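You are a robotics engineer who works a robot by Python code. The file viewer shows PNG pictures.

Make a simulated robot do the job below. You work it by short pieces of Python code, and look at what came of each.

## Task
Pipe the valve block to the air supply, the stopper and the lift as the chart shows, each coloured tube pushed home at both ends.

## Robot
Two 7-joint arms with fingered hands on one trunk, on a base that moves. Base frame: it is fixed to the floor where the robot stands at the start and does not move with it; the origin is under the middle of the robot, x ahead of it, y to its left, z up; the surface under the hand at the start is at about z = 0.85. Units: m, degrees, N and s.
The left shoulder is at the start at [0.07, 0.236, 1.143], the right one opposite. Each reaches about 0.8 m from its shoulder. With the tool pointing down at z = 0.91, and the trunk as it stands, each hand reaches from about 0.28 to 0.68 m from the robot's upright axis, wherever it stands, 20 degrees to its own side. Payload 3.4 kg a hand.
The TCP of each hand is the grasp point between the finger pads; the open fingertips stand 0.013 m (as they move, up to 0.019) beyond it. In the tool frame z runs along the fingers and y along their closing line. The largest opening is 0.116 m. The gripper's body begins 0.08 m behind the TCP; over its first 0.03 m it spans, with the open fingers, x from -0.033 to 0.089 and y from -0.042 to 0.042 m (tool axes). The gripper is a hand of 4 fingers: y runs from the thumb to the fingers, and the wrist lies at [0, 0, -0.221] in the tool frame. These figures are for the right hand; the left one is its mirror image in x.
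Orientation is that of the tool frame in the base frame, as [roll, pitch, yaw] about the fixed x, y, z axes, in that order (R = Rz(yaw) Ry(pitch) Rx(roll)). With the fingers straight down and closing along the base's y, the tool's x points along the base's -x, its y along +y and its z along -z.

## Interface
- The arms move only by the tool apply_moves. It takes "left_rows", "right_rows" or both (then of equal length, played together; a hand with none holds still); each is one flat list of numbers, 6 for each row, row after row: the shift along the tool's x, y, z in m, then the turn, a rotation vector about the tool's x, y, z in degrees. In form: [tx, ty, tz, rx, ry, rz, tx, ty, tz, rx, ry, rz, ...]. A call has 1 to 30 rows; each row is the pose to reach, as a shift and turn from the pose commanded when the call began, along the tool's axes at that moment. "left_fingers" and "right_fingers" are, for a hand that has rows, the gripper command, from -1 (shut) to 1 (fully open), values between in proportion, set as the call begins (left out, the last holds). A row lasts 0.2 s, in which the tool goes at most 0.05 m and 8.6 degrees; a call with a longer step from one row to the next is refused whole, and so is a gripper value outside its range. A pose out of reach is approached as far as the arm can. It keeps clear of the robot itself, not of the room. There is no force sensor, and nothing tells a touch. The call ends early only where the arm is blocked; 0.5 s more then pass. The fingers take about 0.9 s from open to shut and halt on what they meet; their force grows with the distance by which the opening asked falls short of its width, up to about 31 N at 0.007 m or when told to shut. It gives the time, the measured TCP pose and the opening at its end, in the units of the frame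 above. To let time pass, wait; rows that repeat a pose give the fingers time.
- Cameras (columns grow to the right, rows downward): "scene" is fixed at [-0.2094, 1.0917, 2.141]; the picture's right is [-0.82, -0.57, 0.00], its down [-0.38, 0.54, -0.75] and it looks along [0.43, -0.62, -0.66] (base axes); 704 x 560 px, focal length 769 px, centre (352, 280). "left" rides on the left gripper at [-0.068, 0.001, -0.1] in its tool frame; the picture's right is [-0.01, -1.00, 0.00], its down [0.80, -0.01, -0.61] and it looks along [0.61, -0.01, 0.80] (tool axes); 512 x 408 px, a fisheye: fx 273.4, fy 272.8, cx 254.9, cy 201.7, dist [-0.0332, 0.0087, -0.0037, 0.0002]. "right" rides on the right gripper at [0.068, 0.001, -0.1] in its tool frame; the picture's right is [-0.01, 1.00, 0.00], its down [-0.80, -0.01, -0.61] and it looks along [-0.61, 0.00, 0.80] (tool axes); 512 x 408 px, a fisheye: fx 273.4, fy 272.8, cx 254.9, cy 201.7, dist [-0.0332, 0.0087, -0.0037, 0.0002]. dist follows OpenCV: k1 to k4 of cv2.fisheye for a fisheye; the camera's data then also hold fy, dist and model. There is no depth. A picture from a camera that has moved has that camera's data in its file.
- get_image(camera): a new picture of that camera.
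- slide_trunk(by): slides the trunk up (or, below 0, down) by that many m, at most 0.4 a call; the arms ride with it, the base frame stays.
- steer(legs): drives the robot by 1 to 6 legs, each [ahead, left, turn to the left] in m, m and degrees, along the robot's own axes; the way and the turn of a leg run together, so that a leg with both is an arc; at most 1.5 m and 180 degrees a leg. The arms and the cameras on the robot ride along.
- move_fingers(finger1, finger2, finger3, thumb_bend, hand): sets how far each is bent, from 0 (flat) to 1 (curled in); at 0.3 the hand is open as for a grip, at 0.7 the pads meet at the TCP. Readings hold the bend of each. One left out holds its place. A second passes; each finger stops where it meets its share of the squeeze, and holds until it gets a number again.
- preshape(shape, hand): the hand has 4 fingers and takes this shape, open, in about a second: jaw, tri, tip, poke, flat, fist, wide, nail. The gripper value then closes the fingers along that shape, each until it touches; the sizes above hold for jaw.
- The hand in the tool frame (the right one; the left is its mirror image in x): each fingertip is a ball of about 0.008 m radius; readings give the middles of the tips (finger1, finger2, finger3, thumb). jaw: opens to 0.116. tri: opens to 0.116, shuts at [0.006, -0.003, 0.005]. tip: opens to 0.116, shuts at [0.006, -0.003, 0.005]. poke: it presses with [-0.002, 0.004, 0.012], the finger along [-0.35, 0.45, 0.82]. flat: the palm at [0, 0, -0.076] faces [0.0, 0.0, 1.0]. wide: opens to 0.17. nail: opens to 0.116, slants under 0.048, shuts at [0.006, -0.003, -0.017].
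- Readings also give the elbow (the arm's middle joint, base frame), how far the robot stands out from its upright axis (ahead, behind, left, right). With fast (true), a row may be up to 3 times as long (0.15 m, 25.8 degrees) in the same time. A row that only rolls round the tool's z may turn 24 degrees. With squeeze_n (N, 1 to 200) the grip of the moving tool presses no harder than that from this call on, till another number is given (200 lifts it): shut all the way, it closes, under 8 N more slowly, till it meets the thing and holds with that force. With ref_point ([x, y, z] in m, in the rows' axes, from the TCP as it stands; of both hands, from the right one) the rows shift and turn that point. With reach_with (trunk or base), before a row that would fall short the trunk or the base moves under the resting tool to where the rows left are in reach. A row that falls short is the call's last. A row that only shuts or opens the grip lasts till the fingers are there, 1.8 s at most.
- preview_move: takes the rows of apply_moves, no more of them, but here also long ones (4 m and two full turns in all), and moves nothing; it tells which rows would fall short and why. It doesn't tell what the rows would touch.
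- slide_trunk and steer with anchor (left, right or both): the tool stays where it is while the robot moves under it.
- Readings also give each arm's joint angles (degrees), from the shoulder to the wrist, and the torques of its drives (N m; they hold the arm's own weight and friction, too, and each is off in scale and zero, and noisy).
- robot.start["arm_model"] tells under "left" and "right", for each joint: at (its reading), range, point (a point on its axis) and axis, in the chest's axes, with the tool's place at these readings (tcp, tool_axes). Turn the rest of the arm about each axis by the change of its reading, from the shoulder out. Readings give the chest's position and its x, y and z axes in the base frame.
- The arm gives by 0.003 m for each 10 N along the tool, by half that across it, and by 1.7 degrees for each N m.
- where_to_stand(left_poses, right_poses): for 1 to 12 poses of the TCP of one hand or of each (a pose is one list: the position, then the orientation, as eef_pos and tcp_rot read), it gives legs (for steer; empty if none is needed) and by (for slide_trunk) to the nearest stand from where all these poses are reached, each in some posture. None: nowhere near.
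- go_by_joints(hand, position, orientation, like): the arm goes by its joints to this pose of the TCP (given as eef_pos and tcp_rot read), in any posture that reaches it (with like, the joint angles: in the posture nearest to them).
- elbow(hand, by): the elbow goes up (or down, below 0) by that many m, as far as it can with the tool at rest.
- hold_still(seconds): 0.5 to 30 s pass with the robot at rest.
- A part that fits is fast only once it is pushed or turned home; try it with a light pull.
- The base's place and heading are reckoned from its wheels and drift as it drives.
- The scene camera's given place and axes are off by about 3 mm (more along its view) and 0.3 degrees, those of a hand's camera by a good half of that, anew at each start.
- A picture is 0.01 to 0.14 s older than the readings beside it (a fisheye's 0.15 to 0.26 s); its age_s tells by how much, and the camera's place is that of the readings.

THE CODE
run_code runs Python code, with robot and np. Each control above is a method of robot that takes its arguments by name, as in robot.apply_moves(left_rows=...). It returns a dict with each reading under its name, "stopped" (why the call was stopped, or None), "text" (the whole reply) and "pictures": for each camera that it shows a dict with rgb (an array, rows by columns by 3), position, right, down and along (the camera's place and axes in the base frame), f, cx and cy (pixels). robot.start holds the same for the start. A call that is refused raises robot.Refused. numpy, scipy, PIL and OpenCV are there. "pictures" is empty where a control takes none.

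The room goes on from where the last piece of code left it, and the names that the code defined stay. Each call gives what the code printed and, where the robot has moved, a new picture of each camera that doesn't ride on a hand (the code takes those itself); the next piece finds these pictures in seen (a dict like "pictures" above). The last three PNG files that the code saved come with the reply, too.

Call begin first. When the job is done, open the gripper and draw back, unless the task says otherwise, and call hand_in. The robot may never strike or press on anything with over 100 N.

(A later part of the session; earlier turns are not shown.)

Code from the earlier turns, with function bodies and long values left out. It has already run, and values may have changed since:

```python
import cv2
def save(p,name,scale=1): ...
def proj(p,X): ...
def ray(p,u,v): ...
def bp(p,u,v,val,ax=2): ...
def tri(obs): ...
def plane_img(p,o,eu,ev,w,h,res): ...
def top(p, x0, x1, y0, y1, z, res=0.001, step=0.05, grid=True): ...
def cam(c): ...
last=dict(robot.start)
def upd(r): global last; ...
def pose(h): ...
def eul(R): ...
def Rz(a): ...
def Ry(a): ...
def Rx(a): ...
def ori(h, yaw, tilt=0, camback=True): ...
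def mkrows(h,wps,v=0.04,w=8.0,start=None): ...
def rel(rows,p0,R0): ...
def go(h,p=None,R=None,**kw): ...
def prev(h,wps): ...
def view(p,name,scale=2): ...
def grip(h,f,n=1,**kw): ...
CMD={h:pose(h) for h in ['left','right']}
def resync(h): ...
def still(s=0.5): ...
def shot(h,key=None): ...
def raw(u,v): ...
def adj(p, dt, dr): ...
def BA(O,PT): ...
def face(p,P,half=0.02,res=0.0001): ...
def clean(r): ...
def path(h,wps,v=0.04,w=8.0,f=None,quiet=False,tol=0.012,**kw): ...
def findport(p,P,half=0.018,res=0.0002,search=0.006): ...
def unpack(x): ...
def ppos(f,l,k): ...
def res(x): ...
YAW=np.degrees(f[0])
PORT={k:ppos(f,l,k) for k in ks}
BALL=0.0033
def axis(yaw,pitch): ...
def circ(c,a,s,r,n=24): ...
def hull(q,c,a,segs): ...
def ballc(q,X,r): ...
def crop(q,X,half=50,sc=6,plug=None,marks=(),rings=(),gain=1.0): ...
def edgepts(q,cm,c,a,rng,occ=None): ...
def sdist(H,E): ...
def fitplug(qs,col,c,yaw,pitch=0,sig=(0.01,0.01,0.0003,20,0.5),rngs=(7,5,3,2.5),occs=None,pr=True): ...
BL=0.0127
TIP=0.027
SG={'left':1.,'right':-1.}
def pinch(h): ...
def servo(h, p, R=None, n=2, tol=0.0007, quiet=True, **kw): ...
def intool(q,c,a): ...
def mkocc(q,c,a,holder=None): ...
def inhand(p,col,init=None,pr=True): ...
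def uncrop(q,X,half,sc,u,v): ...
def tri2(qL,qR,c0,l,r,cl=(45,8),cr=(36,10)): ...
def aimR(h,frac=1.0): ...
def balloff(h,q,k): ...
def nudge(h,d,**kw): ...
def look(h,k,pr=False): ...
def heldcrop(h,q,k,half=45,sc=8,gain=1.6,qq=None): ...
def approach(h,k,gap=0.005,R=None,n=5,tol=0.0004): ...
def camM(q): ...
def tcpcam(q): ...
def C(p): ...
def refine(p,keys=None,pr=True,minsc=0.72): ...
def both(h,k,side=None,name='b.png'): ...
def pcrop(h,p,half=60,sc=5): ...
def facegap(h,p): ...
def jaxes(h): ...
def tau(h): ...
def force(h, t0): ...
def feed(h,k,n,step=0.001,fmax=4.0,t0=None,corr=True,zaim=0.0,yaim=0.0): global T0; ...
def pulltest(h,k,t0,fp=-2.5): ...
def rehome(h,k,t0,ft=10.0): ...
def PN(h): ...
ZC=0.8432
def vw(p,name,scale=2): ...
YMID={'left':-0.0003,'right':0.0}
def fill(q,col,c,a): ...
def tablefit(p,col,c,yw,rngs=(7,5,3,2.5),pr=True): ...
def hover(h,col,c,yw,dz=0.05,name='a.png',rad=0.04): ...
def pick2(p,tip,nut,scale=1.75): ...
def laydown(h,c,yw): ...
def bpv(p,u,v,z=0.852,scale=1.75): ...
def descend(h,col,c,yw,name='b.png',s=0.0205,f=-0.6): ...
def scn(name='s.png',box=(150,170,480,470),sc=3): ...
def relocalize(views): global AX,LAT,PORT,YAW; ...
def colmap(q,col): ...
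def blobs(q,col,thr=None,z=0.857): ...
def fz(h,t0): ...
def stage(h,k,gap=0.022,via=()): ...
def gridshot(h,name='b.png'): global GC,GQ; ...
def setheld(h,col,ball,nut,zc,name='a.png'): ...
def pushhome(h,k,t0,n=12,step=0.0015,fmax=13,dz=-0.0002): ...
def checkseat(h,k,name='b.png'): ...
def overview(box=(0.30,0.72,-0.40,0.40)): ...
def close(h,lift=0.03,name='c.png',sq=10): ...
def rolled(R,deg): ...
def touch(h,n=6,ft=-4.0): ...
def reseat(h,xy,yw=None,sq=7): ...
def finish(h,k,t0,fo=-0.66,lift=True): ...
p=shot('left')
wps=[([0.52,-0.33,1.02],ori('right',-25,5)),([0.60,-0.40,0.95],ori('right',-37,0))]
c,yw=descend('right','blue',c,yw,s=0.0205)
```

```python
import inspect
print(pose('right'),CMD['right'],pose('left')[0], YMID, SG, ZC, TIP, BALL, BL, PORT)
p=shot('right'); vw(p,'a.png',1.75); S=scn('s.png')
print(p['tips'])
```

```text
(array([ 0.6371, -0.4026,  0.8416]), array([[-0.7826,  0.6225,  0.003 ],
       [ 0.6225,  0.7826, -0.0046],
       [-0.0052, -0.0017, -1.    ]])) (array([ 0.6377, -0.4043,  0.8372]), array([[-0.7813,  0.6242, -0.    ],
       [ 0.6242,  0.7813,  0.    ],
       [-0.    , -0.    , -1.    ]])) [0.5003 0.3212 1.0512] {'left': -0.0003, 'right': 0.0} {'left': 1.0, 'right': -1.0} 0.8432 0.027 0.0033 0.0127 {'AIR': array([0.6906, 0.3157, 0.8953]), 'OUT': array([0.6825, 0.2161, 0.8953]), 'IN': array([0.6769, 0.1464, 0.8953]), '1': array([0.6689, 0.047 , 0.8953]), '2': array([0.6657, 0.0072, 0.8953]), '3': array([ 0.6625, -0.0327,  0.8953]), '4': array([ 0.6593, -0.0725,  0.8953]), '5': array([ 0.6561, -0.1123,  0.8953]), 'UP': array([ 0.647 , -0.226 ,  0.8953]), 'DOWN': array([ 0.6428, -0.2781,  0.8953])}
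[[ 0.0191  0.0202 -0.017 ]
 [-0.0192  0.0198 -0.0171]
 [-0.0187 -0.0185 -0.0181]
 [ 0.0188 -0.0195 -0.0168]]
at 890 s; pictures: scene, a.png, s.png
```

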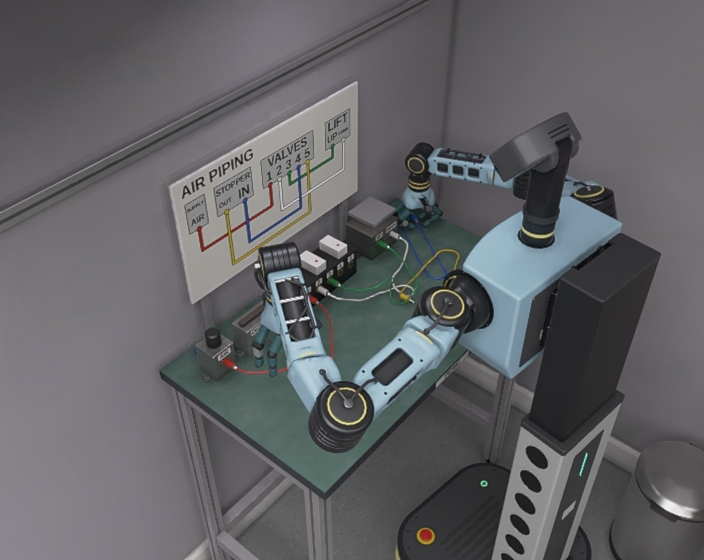

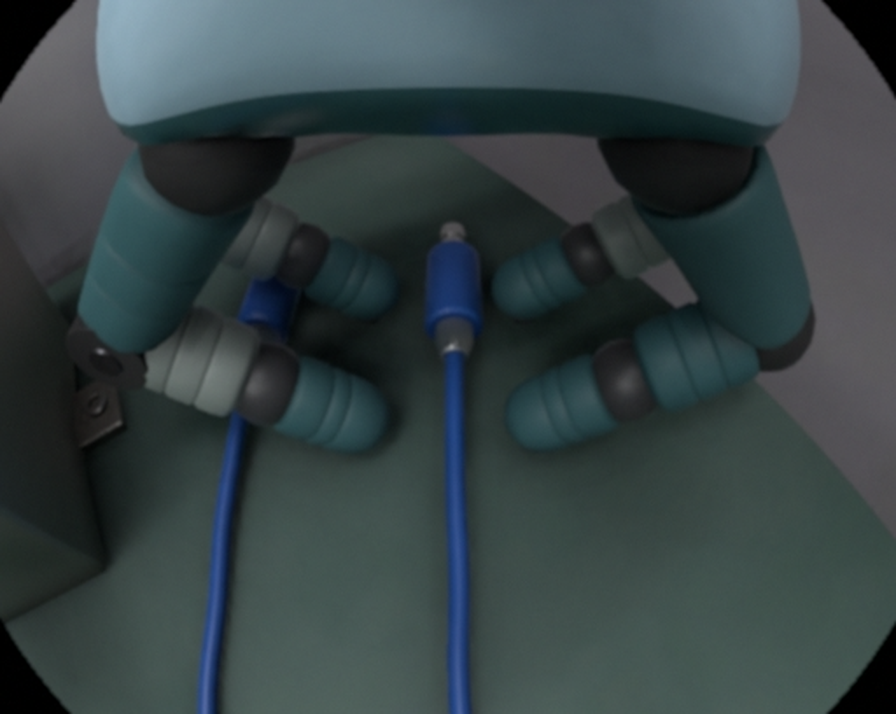

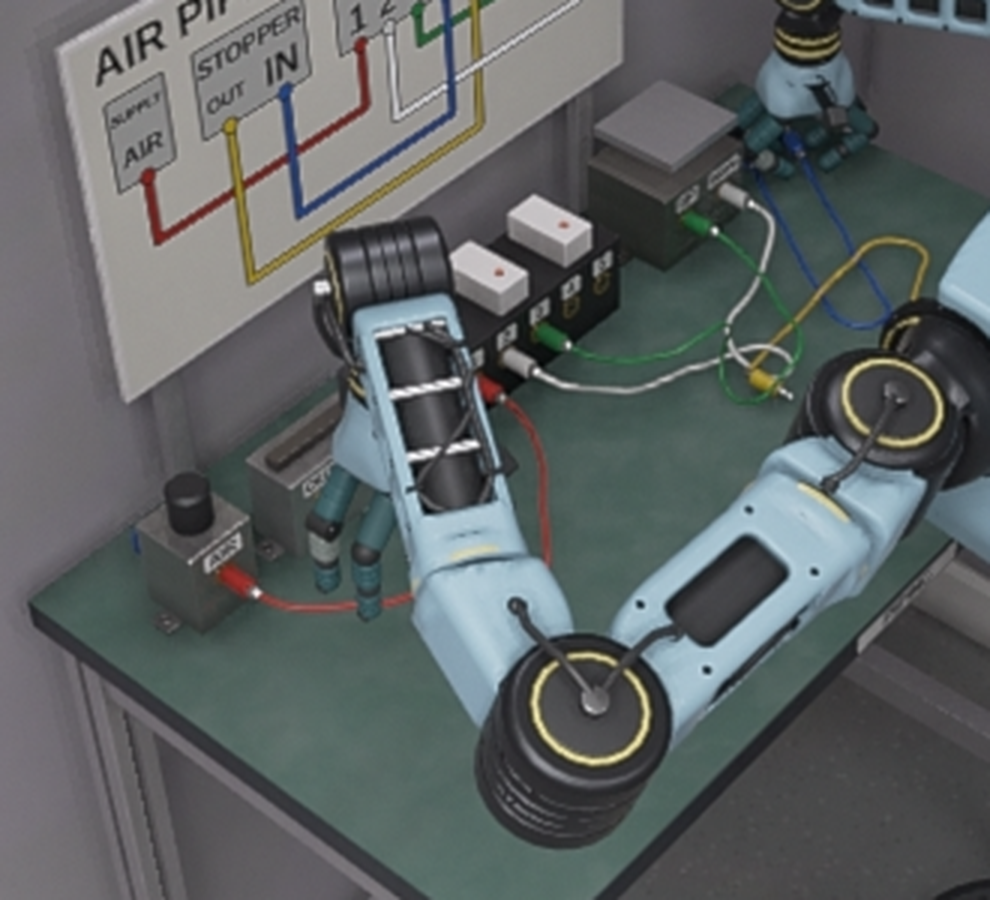

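```python
h='right'
rt=np.array([-0.624,-0.781,0])
go(h,CMD[h][0]+[0,0,0.0012]+rt*0.0005,None,v=0.003,quiet=True)
p=close(h,lift=0.04,sq=7)
vw(p,'a.png',1.75)
```

```text
[[0.0203, 0.0071, -0.0168], [-0.0188, 0.0118, -0.0182], [-0.02, -0.0128, -0.0179], [0.019, -0.0056, -0.0163]]
[-0.0188  0.0118 -0.0182 -0.02   -0.0128 -0.0179]
at 894 s; pictures: scene, c.png, a.png
```

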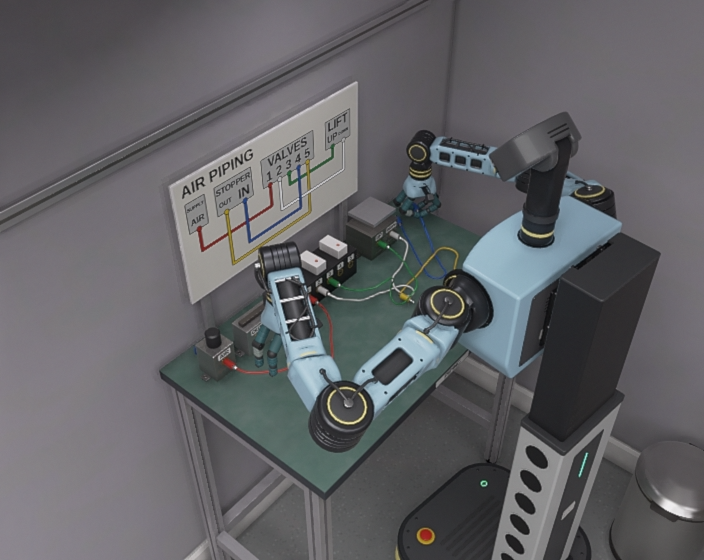

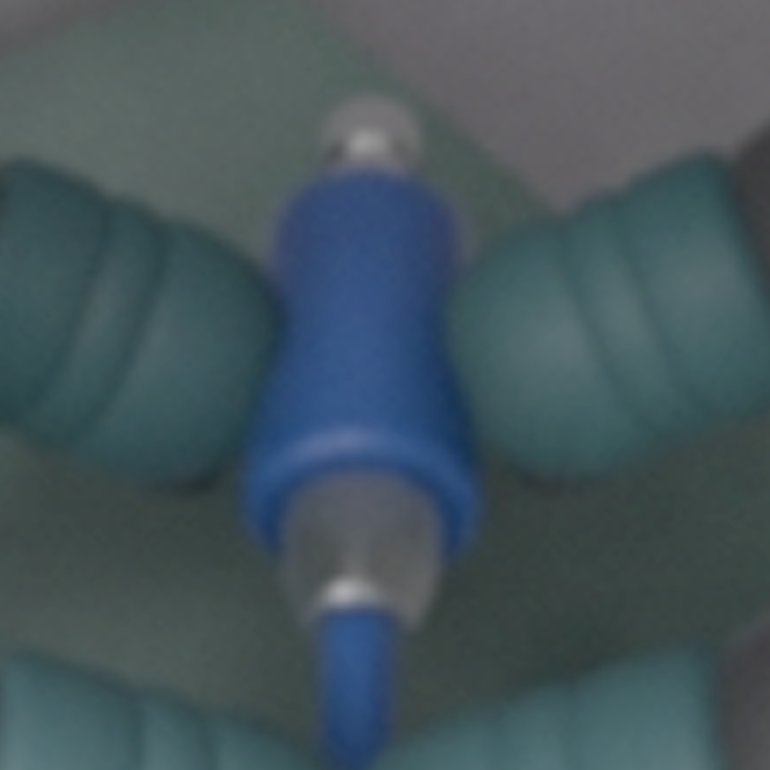

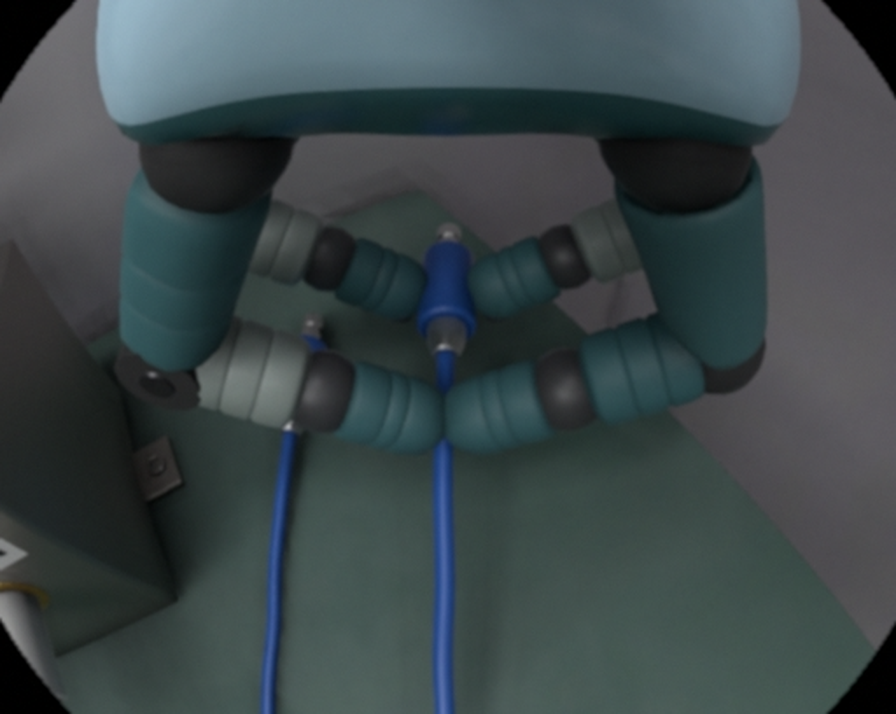

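```python
go(h,[0.60,-0.37,1.13],ori(h,-38,0),v=0.035)
p=shot(h); vw(p,'a.png',1.75); print(p['tips'][1:3].ravel()); S=scn('s.png',box=(280,130,520,370),sc=4)
```

```text
right at [ 0.5992 -0.3706  1.1311] [179.9   0.  141.9] err [-0.8 -0.6  1.1] [ 0.1 -0.1 -0.1] w 0.001 j [104.3, 38.3, -81.0, 70.8, 95.1, -110.3, -29.8]
[-0.0188  0.0118 -0.0182 -0.0191 -0.0121 -0.0182]
at 897 s; pictures: scene, a.png, s.png
```

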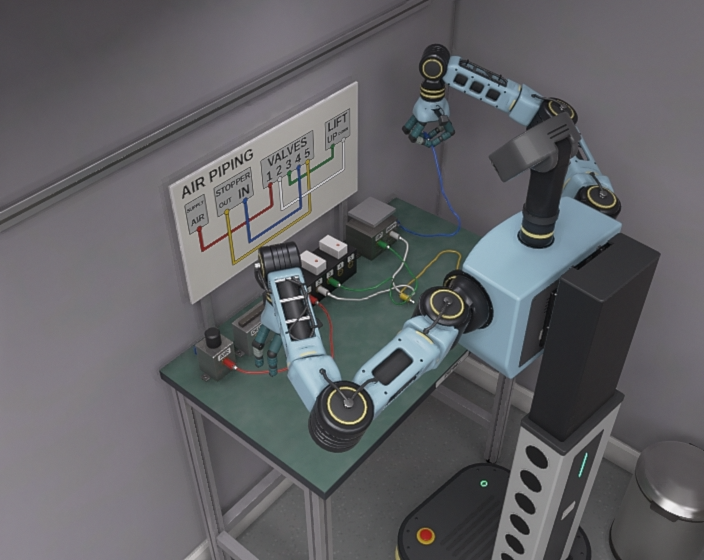

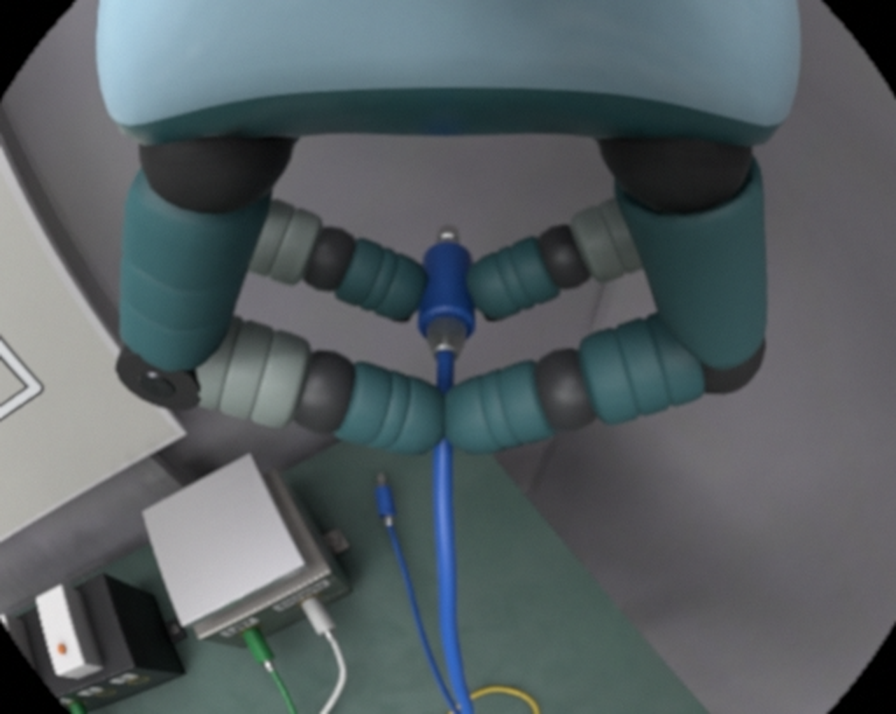

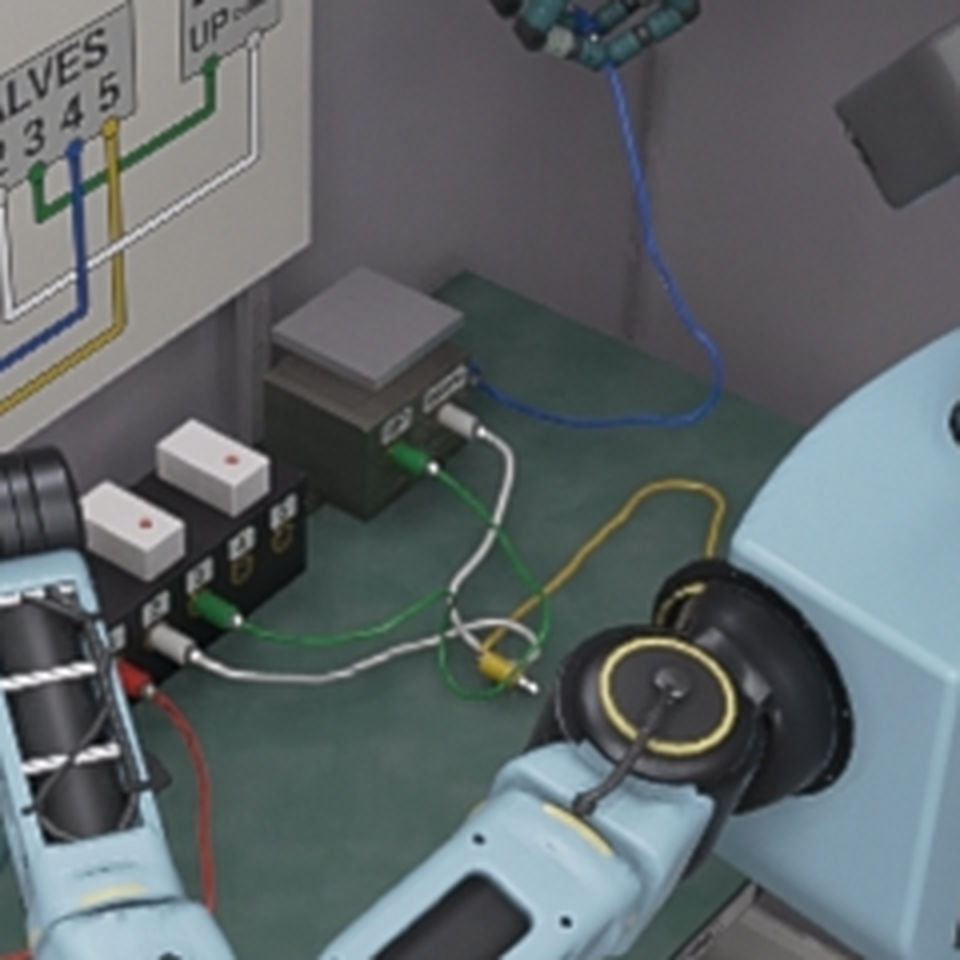

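```python
go(h,[0.63,-0.38,1.15],None,v=0.035,quiet=True)
r=upd(robot.slide_trunk(by=0.235)); print(clean(r)); resync('left'); resync('right'); print(pose(h)[0],pose('left')[0])
p=shot(h); vw(p,'a.png',1.75); print(p['tips'][1:3].ravel()); S=scn('s.png',box=(280,30,560,370),sc=3)
```

```text
[]
[ 0.6289 -0.3795  1.3851] [0.5011 0.3209 1.2854]
[-0.0188  0.0118 -0.0182 -0.0191 -0.0121 -0.0182]
at 905 s; pictures: scene, a.png, s.png
```

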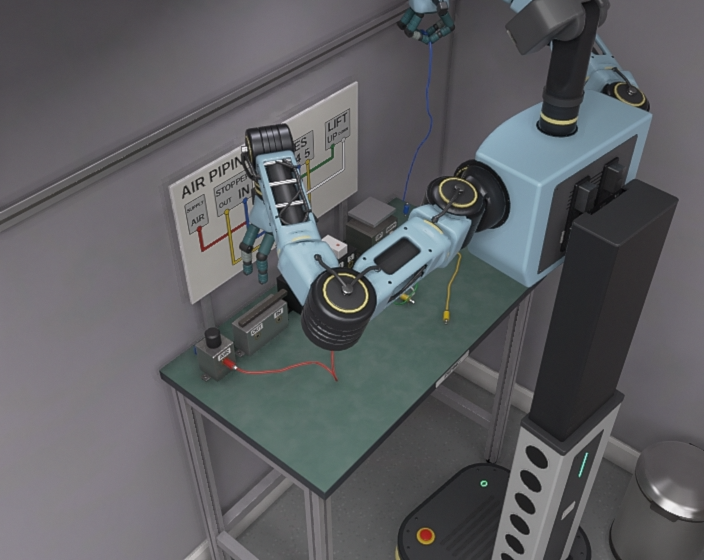

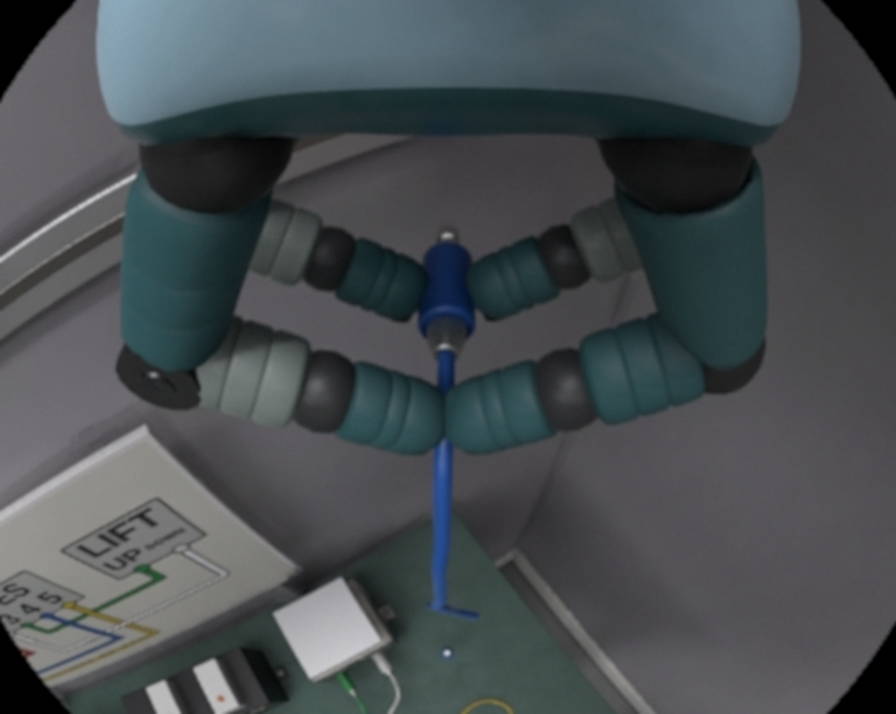

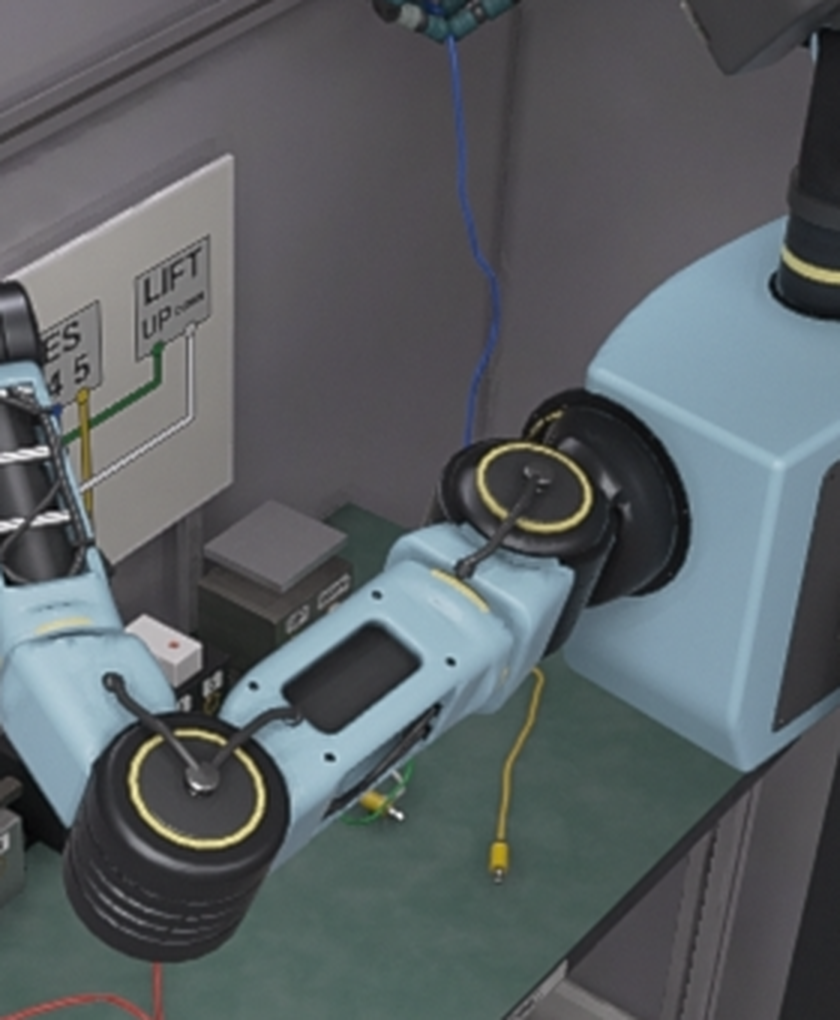

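```python
def ray(S,u,v):
    d=np.array(S['along'])+np.array(S['right'])*(u-S['cx'])/S['f']+np.array(S['down'])*(v-S['cy'])/S['f']; return np.array(S['position']),d
S=seen['scene']
o,d=ray(S,405,215)
for y in (-0.33,-0.35,-0.37,-0.39): print(o+d*(y-o[1])/d[1])
save(np.ascontiguousarray(S['rgb'][150:260,360:470]),'s.png',7)
print(last['chest'] if 'chest' in last else [k for k in last])
```

```text
[ 0.6165 -0.33    0.9365]
[ 0.6281 -0.35    0.9195]
[ 0.6397 -0.37    0.9026]
[ 0.6513 -0.39    0.8857]
['stopped', 'text', 't', 'left_eef_pos', 'left_tcp_rot', 'left_gripper_width', 'left_shape', 'left_bend', 'left_fingertips', 'left_joint angles', 'left_joint torques', 'left_elbow', 'right_eef_pos', 'right_tcp_rot', 'right_gripper_width', 'right_shape', 'right_bend', 'right_fingertips', 'right_joint angles', 'right_joint torques', 'right_elbow', 'trunk travel left (down, up)', 'robot x, y, heading', 'stands out', 'chest position', 'chest axes', 'pictures', 'arm_model', "left joints allow a turn about the tool's z of", 'right hand out of reach, approached as far as the arm can', "right joints allow a turn about the tool's z of", 'left hand out of reach, approached as far as the arm can']
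at 905 s; pictures: s.png
```

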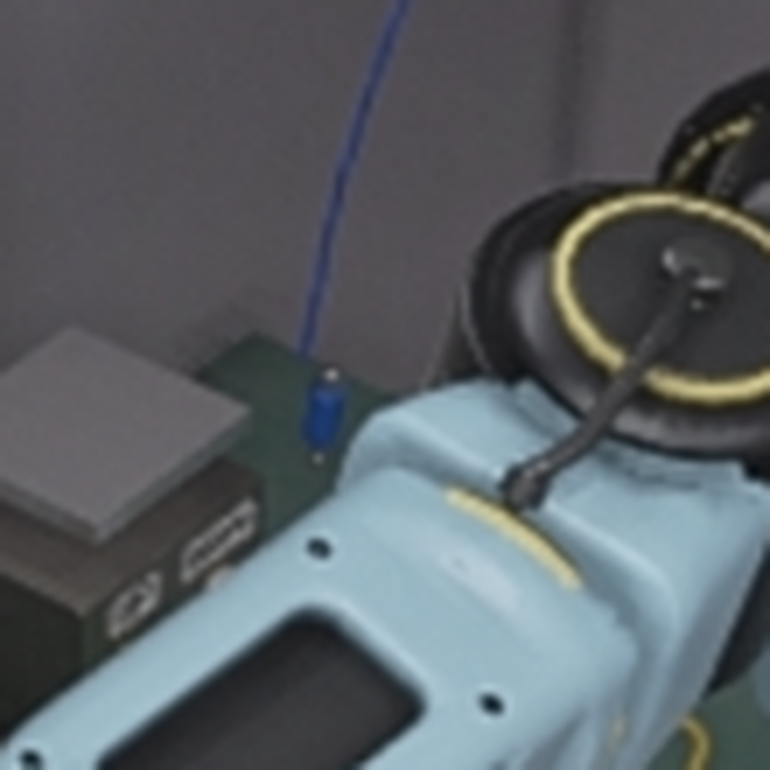

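```python
p=shot(h); S=cam('scene')
a=cv2.resize(np.ascontiguousarray(S['rgb'][150:260,360:470]),None,fx=6,fy=6,interpolation=cv2.INTER_CUBIC)
b=cv2.resize(np.ascontiguousarray(p['rgb'][::-1,::-1][298:408,200:310]),None,fx=6,fy=6,interpolation=cv2.INTER_CUBIC)
save(np.hstack([a,b]),'s.png'); print(p['tips'][1:3].ravel(), last['chest position'], last['trunk travel left (down, up)'])
```

```text
[-0.0188  0.0118 -0.0182 -0.0191 -0.0121 -0.0182] [0.1199, -0.0135, 1.4181] [-0.926, 0.014]
at 911 s; pictures: scene, s.png
```

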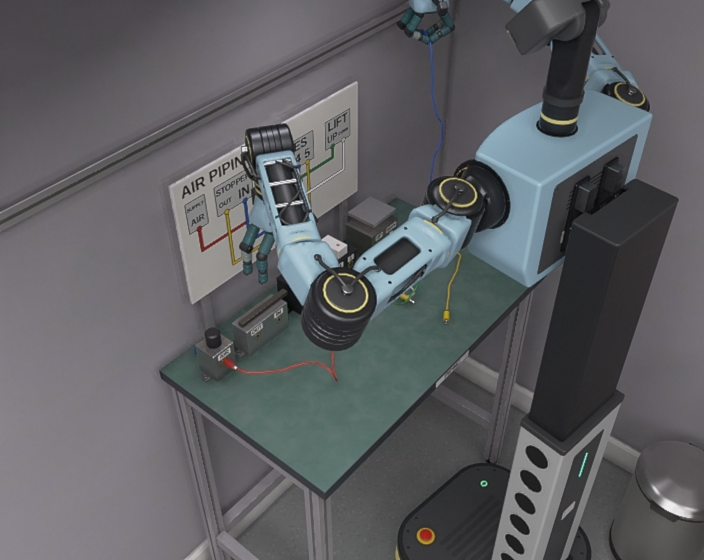

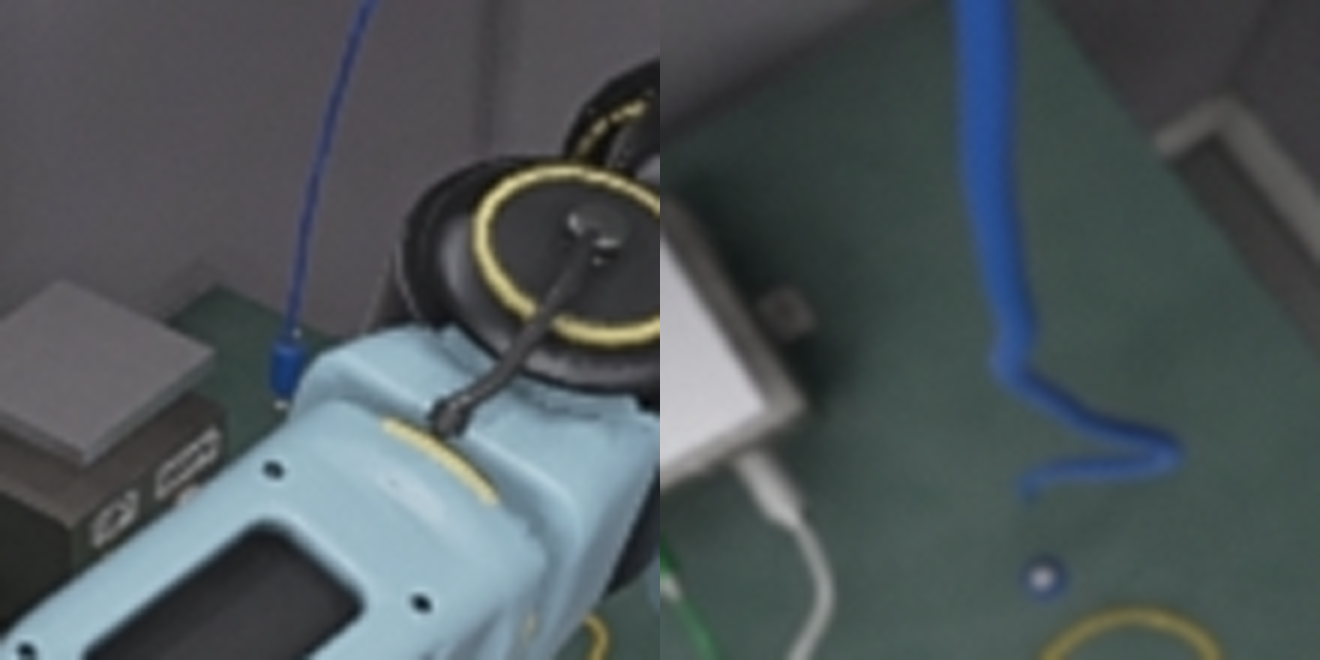

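```python
R1=ori(h,-40,12); R2=ori(h,-55,12)
wps=[([0.56,-0.38,1.45],R1),([0.49,-0.30,1.45],R1),([0.49,-0.08,1.45],R2),([0.545,-0.025,1.45],R2)]
r=prev(h,wps)
if 'short' not in r['text'] or 'no row' in r['text'].lower() or 'none' in r['text'].lower():
    path(h,wps,v=0.025,w=4)
    p=shot(h); vw(p,'a.png',1.75); print(p['tips'][1:3].ravel()); S=scn('s.png',box=(200,30,560,420),sc=2.5)
```

```text
every row is in reach
right fingertips at the last pose, as now bent (base frame): [[0.538, -0.004, 1.461], [0.563, -0.032, 1.47], [0.544, -0.045, 1.47], [0.527, -0.012, 1.461]]
right at [ 0.5444 -0.0242  1.4502] [180.   12.2 124.9] err [-0.6  0.8  0.2] [-0.2 -0.1 -0.1] w 0.0009 j [132.0, -9.6, -95.5, 59.5, 120.6, -104.8, 21.4]
[-0.0188  0.0118 -0.0182 -0.0191 -0.0121 -0.0182]
at 923 s; pictures: scene, a.png, s.png
```

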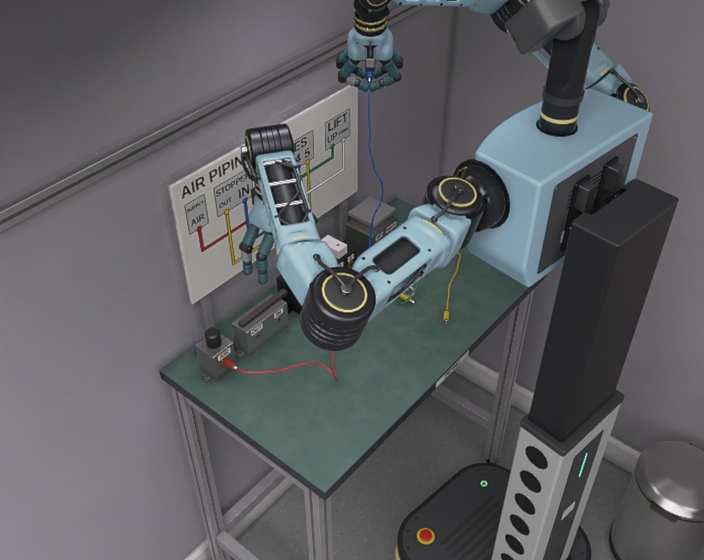

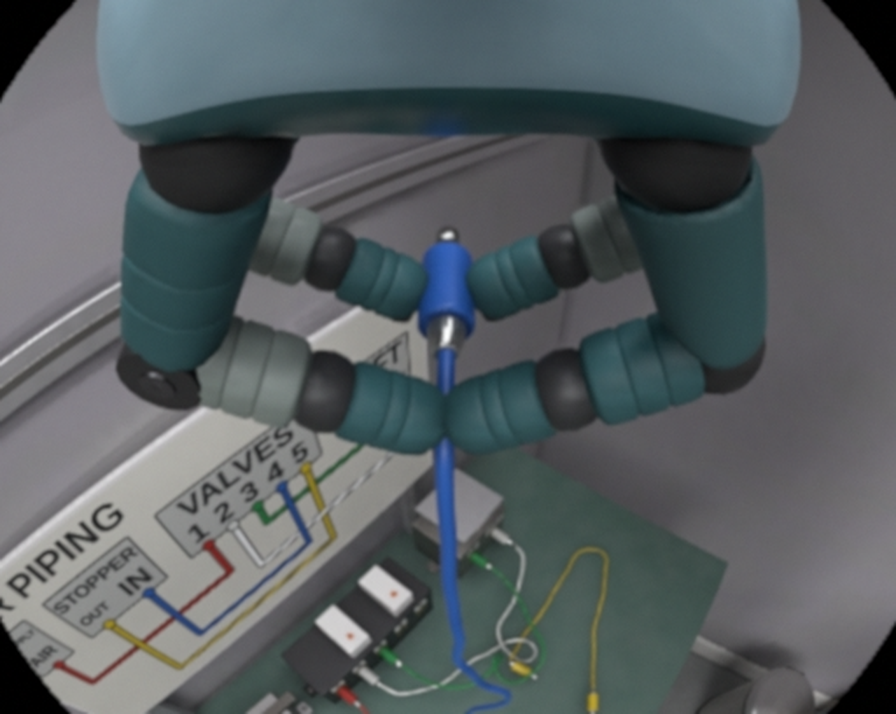

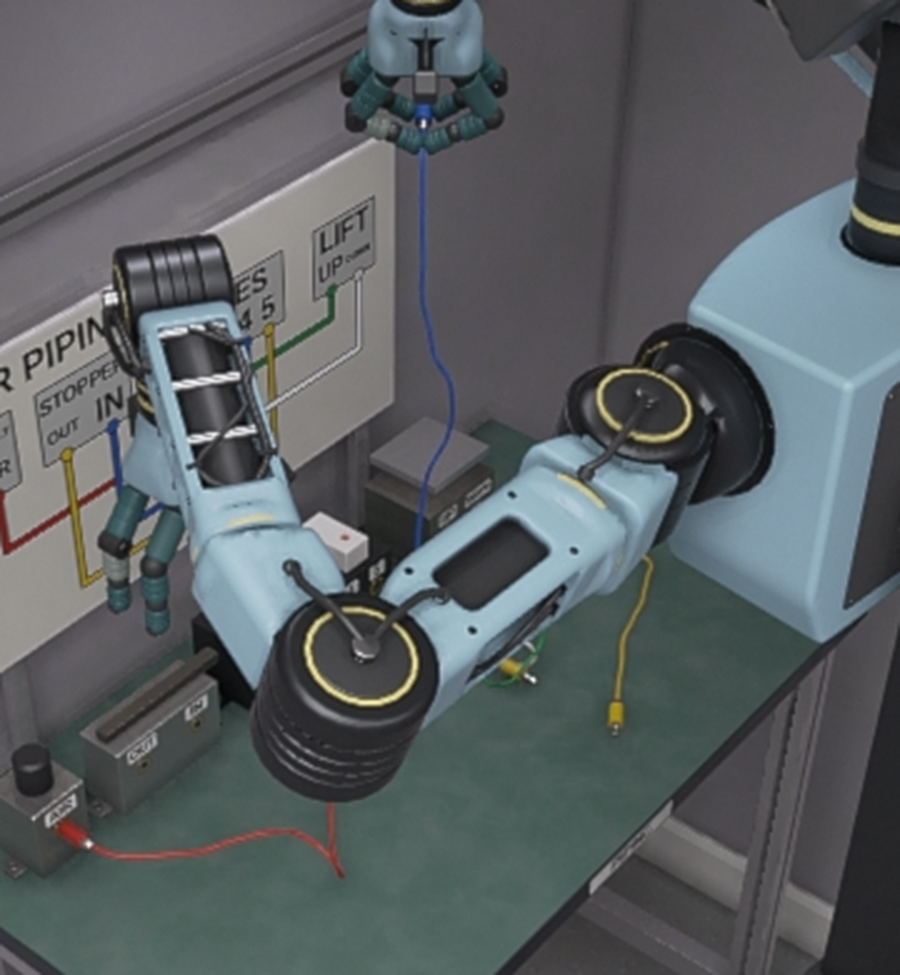

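```python
R2=ori(h,-55,0)
path(h,[([0.545,-0.02,1.37],R2),([0.545,-0.02,1.335],R2),([0.52,-0.045,1.305],R2)],v=0.015,w=4)
p=shot(h); vw(p,'a.png',1.75); print(p['tips'][1:3].ravel()); pl=shot('left'); vw(pl,'b.png',1.75)
```

```text
right at [ 0.5183 -0.0459  1.3057] [179.9   0.  124.9] err [-1.7 -0.9  0.7] [ 0.1 -0.1 -0.1] w 0.0009 j [118.7, 6.7, -100.6, 89.8, 118.5, -83.8, 31.8]
[-0.0188  0.0118 -0.0182 -0.0191 -0.0121 -0.0182]
at 931 s; pictures: scene, a.png, b.png
```

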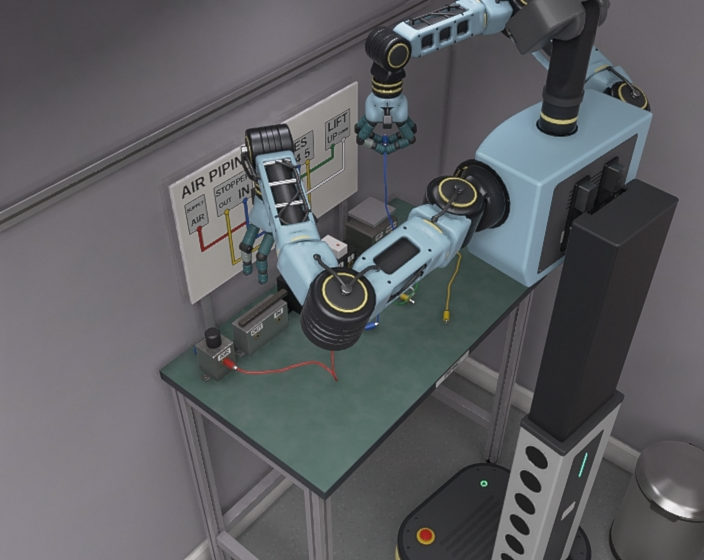

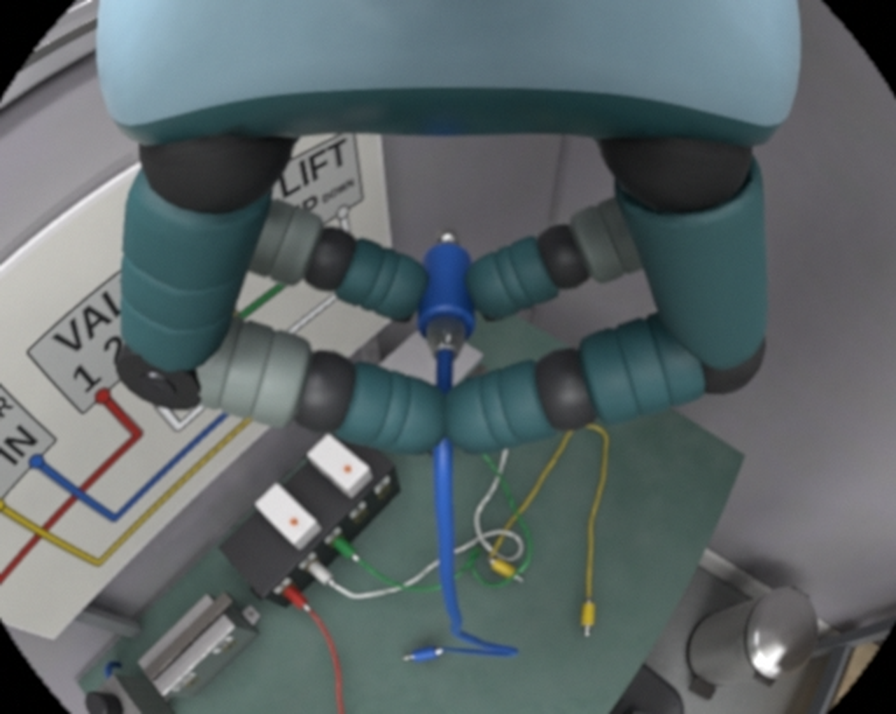

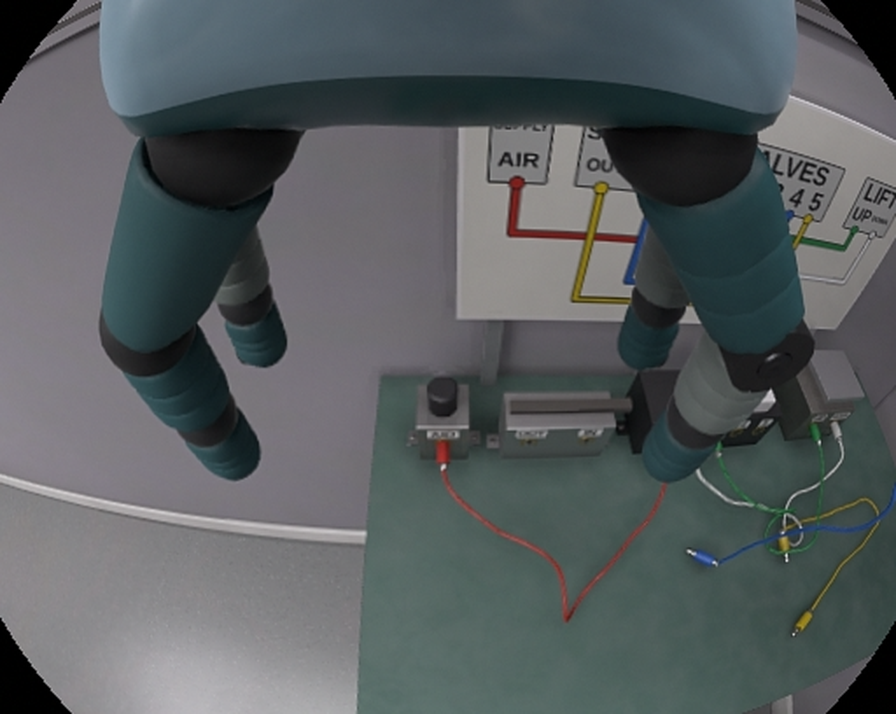

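```python
path(h,[([0.47,-0.085,1.22],ori(h,-45,0)),([0.48,-0.11,1.12],ori(h,-25,0))],v=0.02,w=4)
r=upd(robot.slide_trunk(by=-0.235,anchor='right')); print(clean(r)); resync('left'); resync('right'); print(pose(h)[0],pose('left')[0],last['chest position'])
p=shot(h); vw(p,'a.png',1.75); print(p['tips'][1:3].ravel()); pl=shot('left'); vw(pl,'b.png',1.75)
```

```text
right at [ 0.4799 -0.1107  1.1208] [-179.8   -0.1  155.1] err [-0.1 -0.7  0.8] [-0.1  0.2  0.1] w 0.0009 j [104.5, 17.3, -117.1, 109.7, 96.2, -64.3, 10.4]
[]
[ 0.4798 -0.1106  1.1213] [0.5005 0.3209 1.0509] [0.1176, -0.014, 1.1861]
[-0.0188  0.0118 -0.0182 -0.0191 -0.0121 -0.0182]
at 940 s; pictures: scene, a.png, b.png
```

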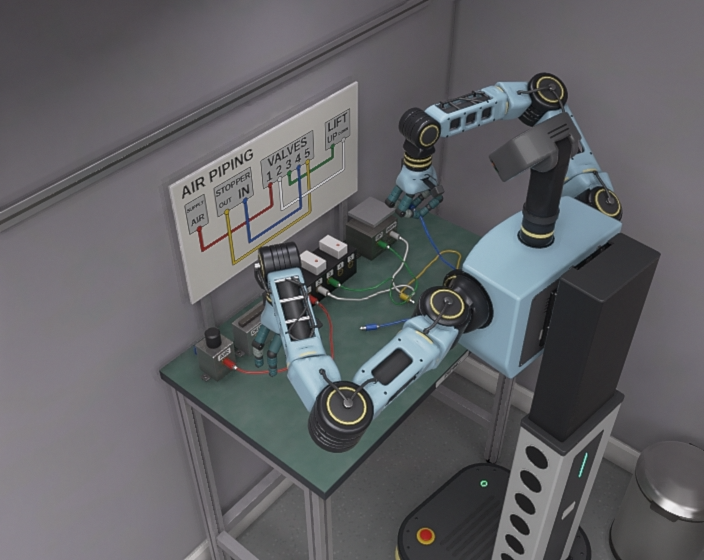

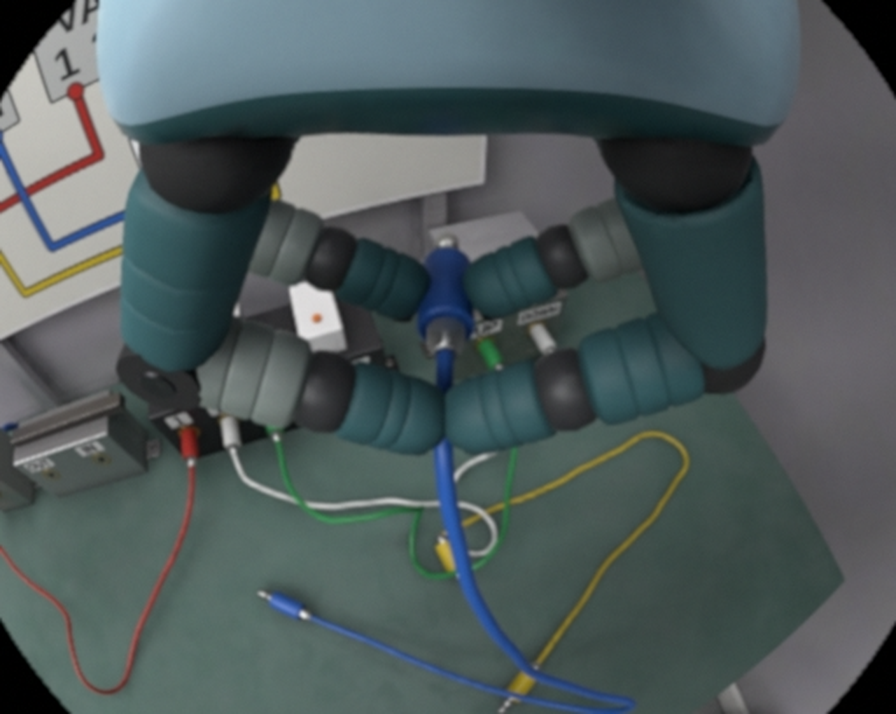

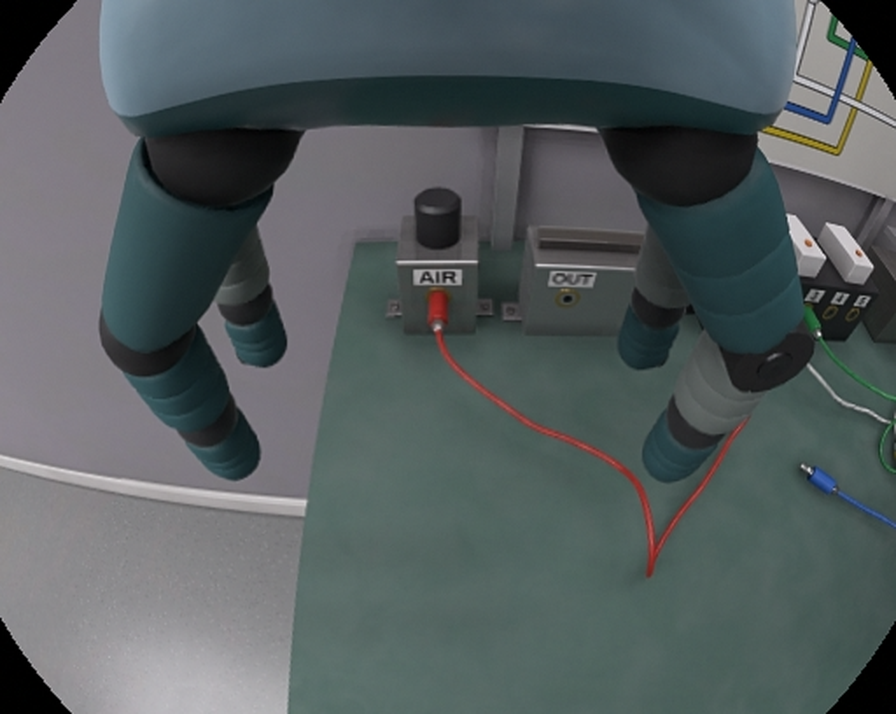

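```python
k='4'
p=stage(h,k,via=[([0.56,-0.085,0.97],ori(h,YAW,0))]); vw(p,'a.png',1.75)
```

```text
right at [ 0.5916 -0.0672  0.8808] [179.9   0.  175. ] err [ 0.6 -0.2  1. ] [ 0.1 -0.  -0.4] w 0.0008 j [95.9, 0.2, -113.3, 72.5, 103.4, -69.8, -28.5]
refine right ['4', '5'] [ 0.62 -1.32 -0.2   0.05  0.04  0.03] [ 0.1  0.1 -0.1 -0.1]
[ 0.0203  0.0071 -0.0168 -0.0188  0.0118 -0.0182 -0.0191 -0.0121 -0.0182  0.019  -0.0056 -0.0163]
at 945 s; pictures: scene, b.png, a.png
```

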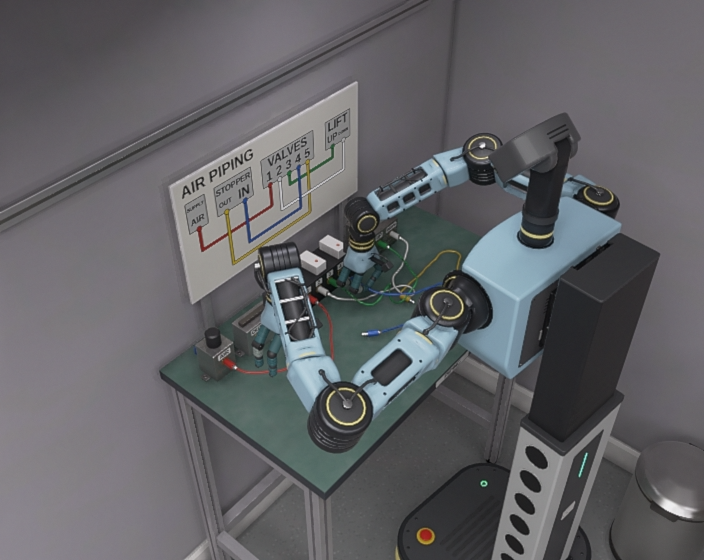

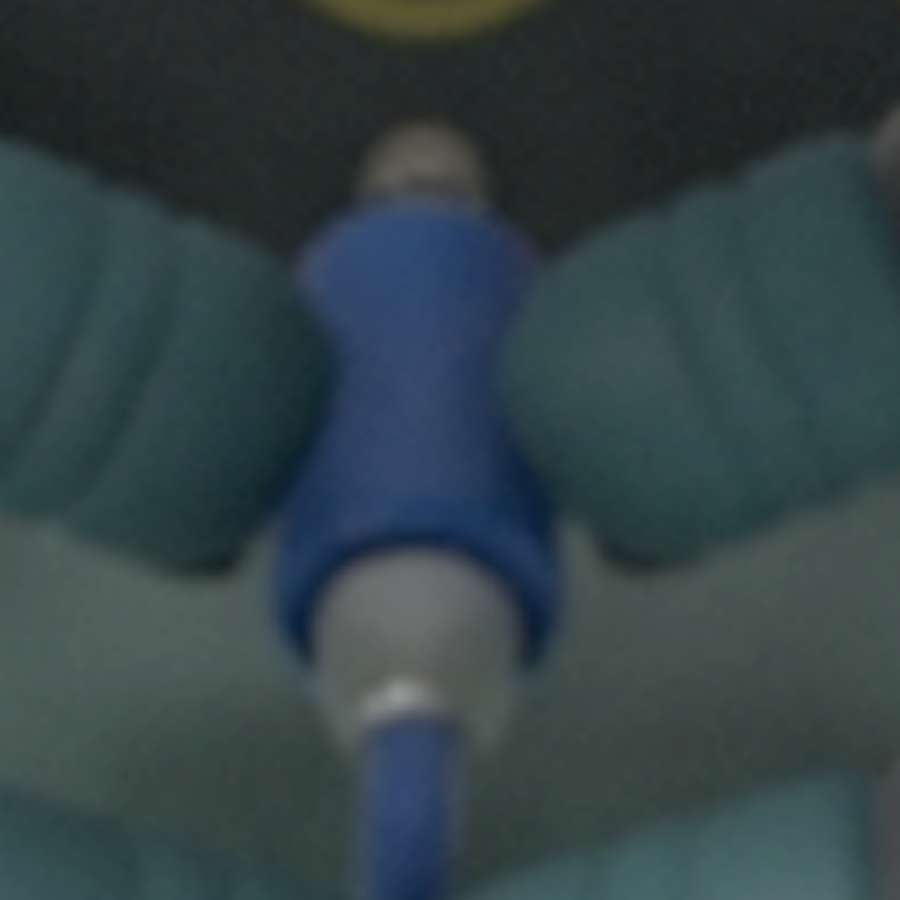

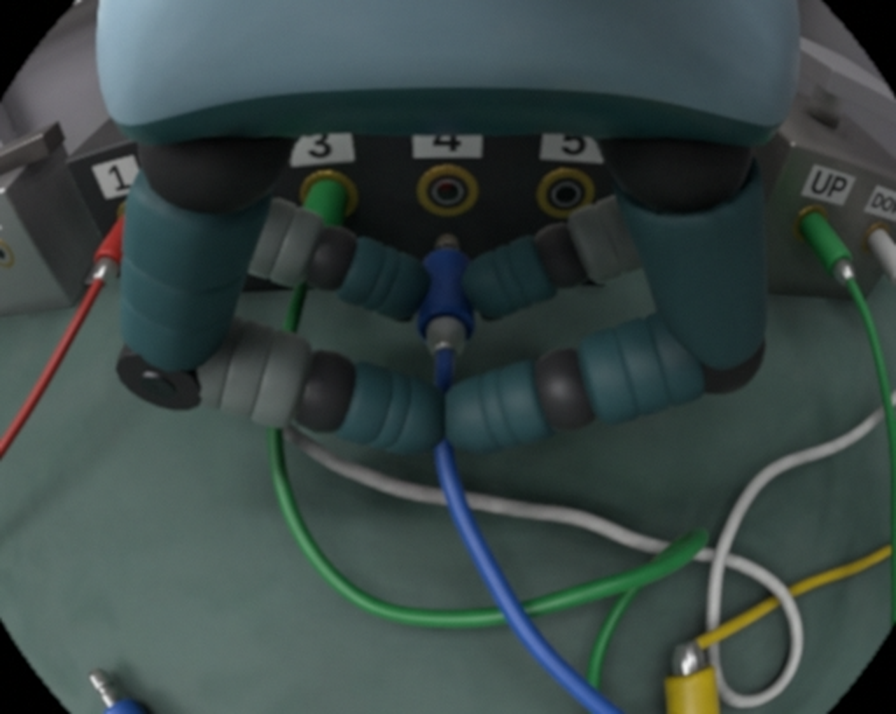

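```python
save(top(GQ,0.48,0.68,-0.22,0.02,0.853,res=0.0003,step=0.02),'b.png')
```

```text
at 945 s; pictures: b.png
```

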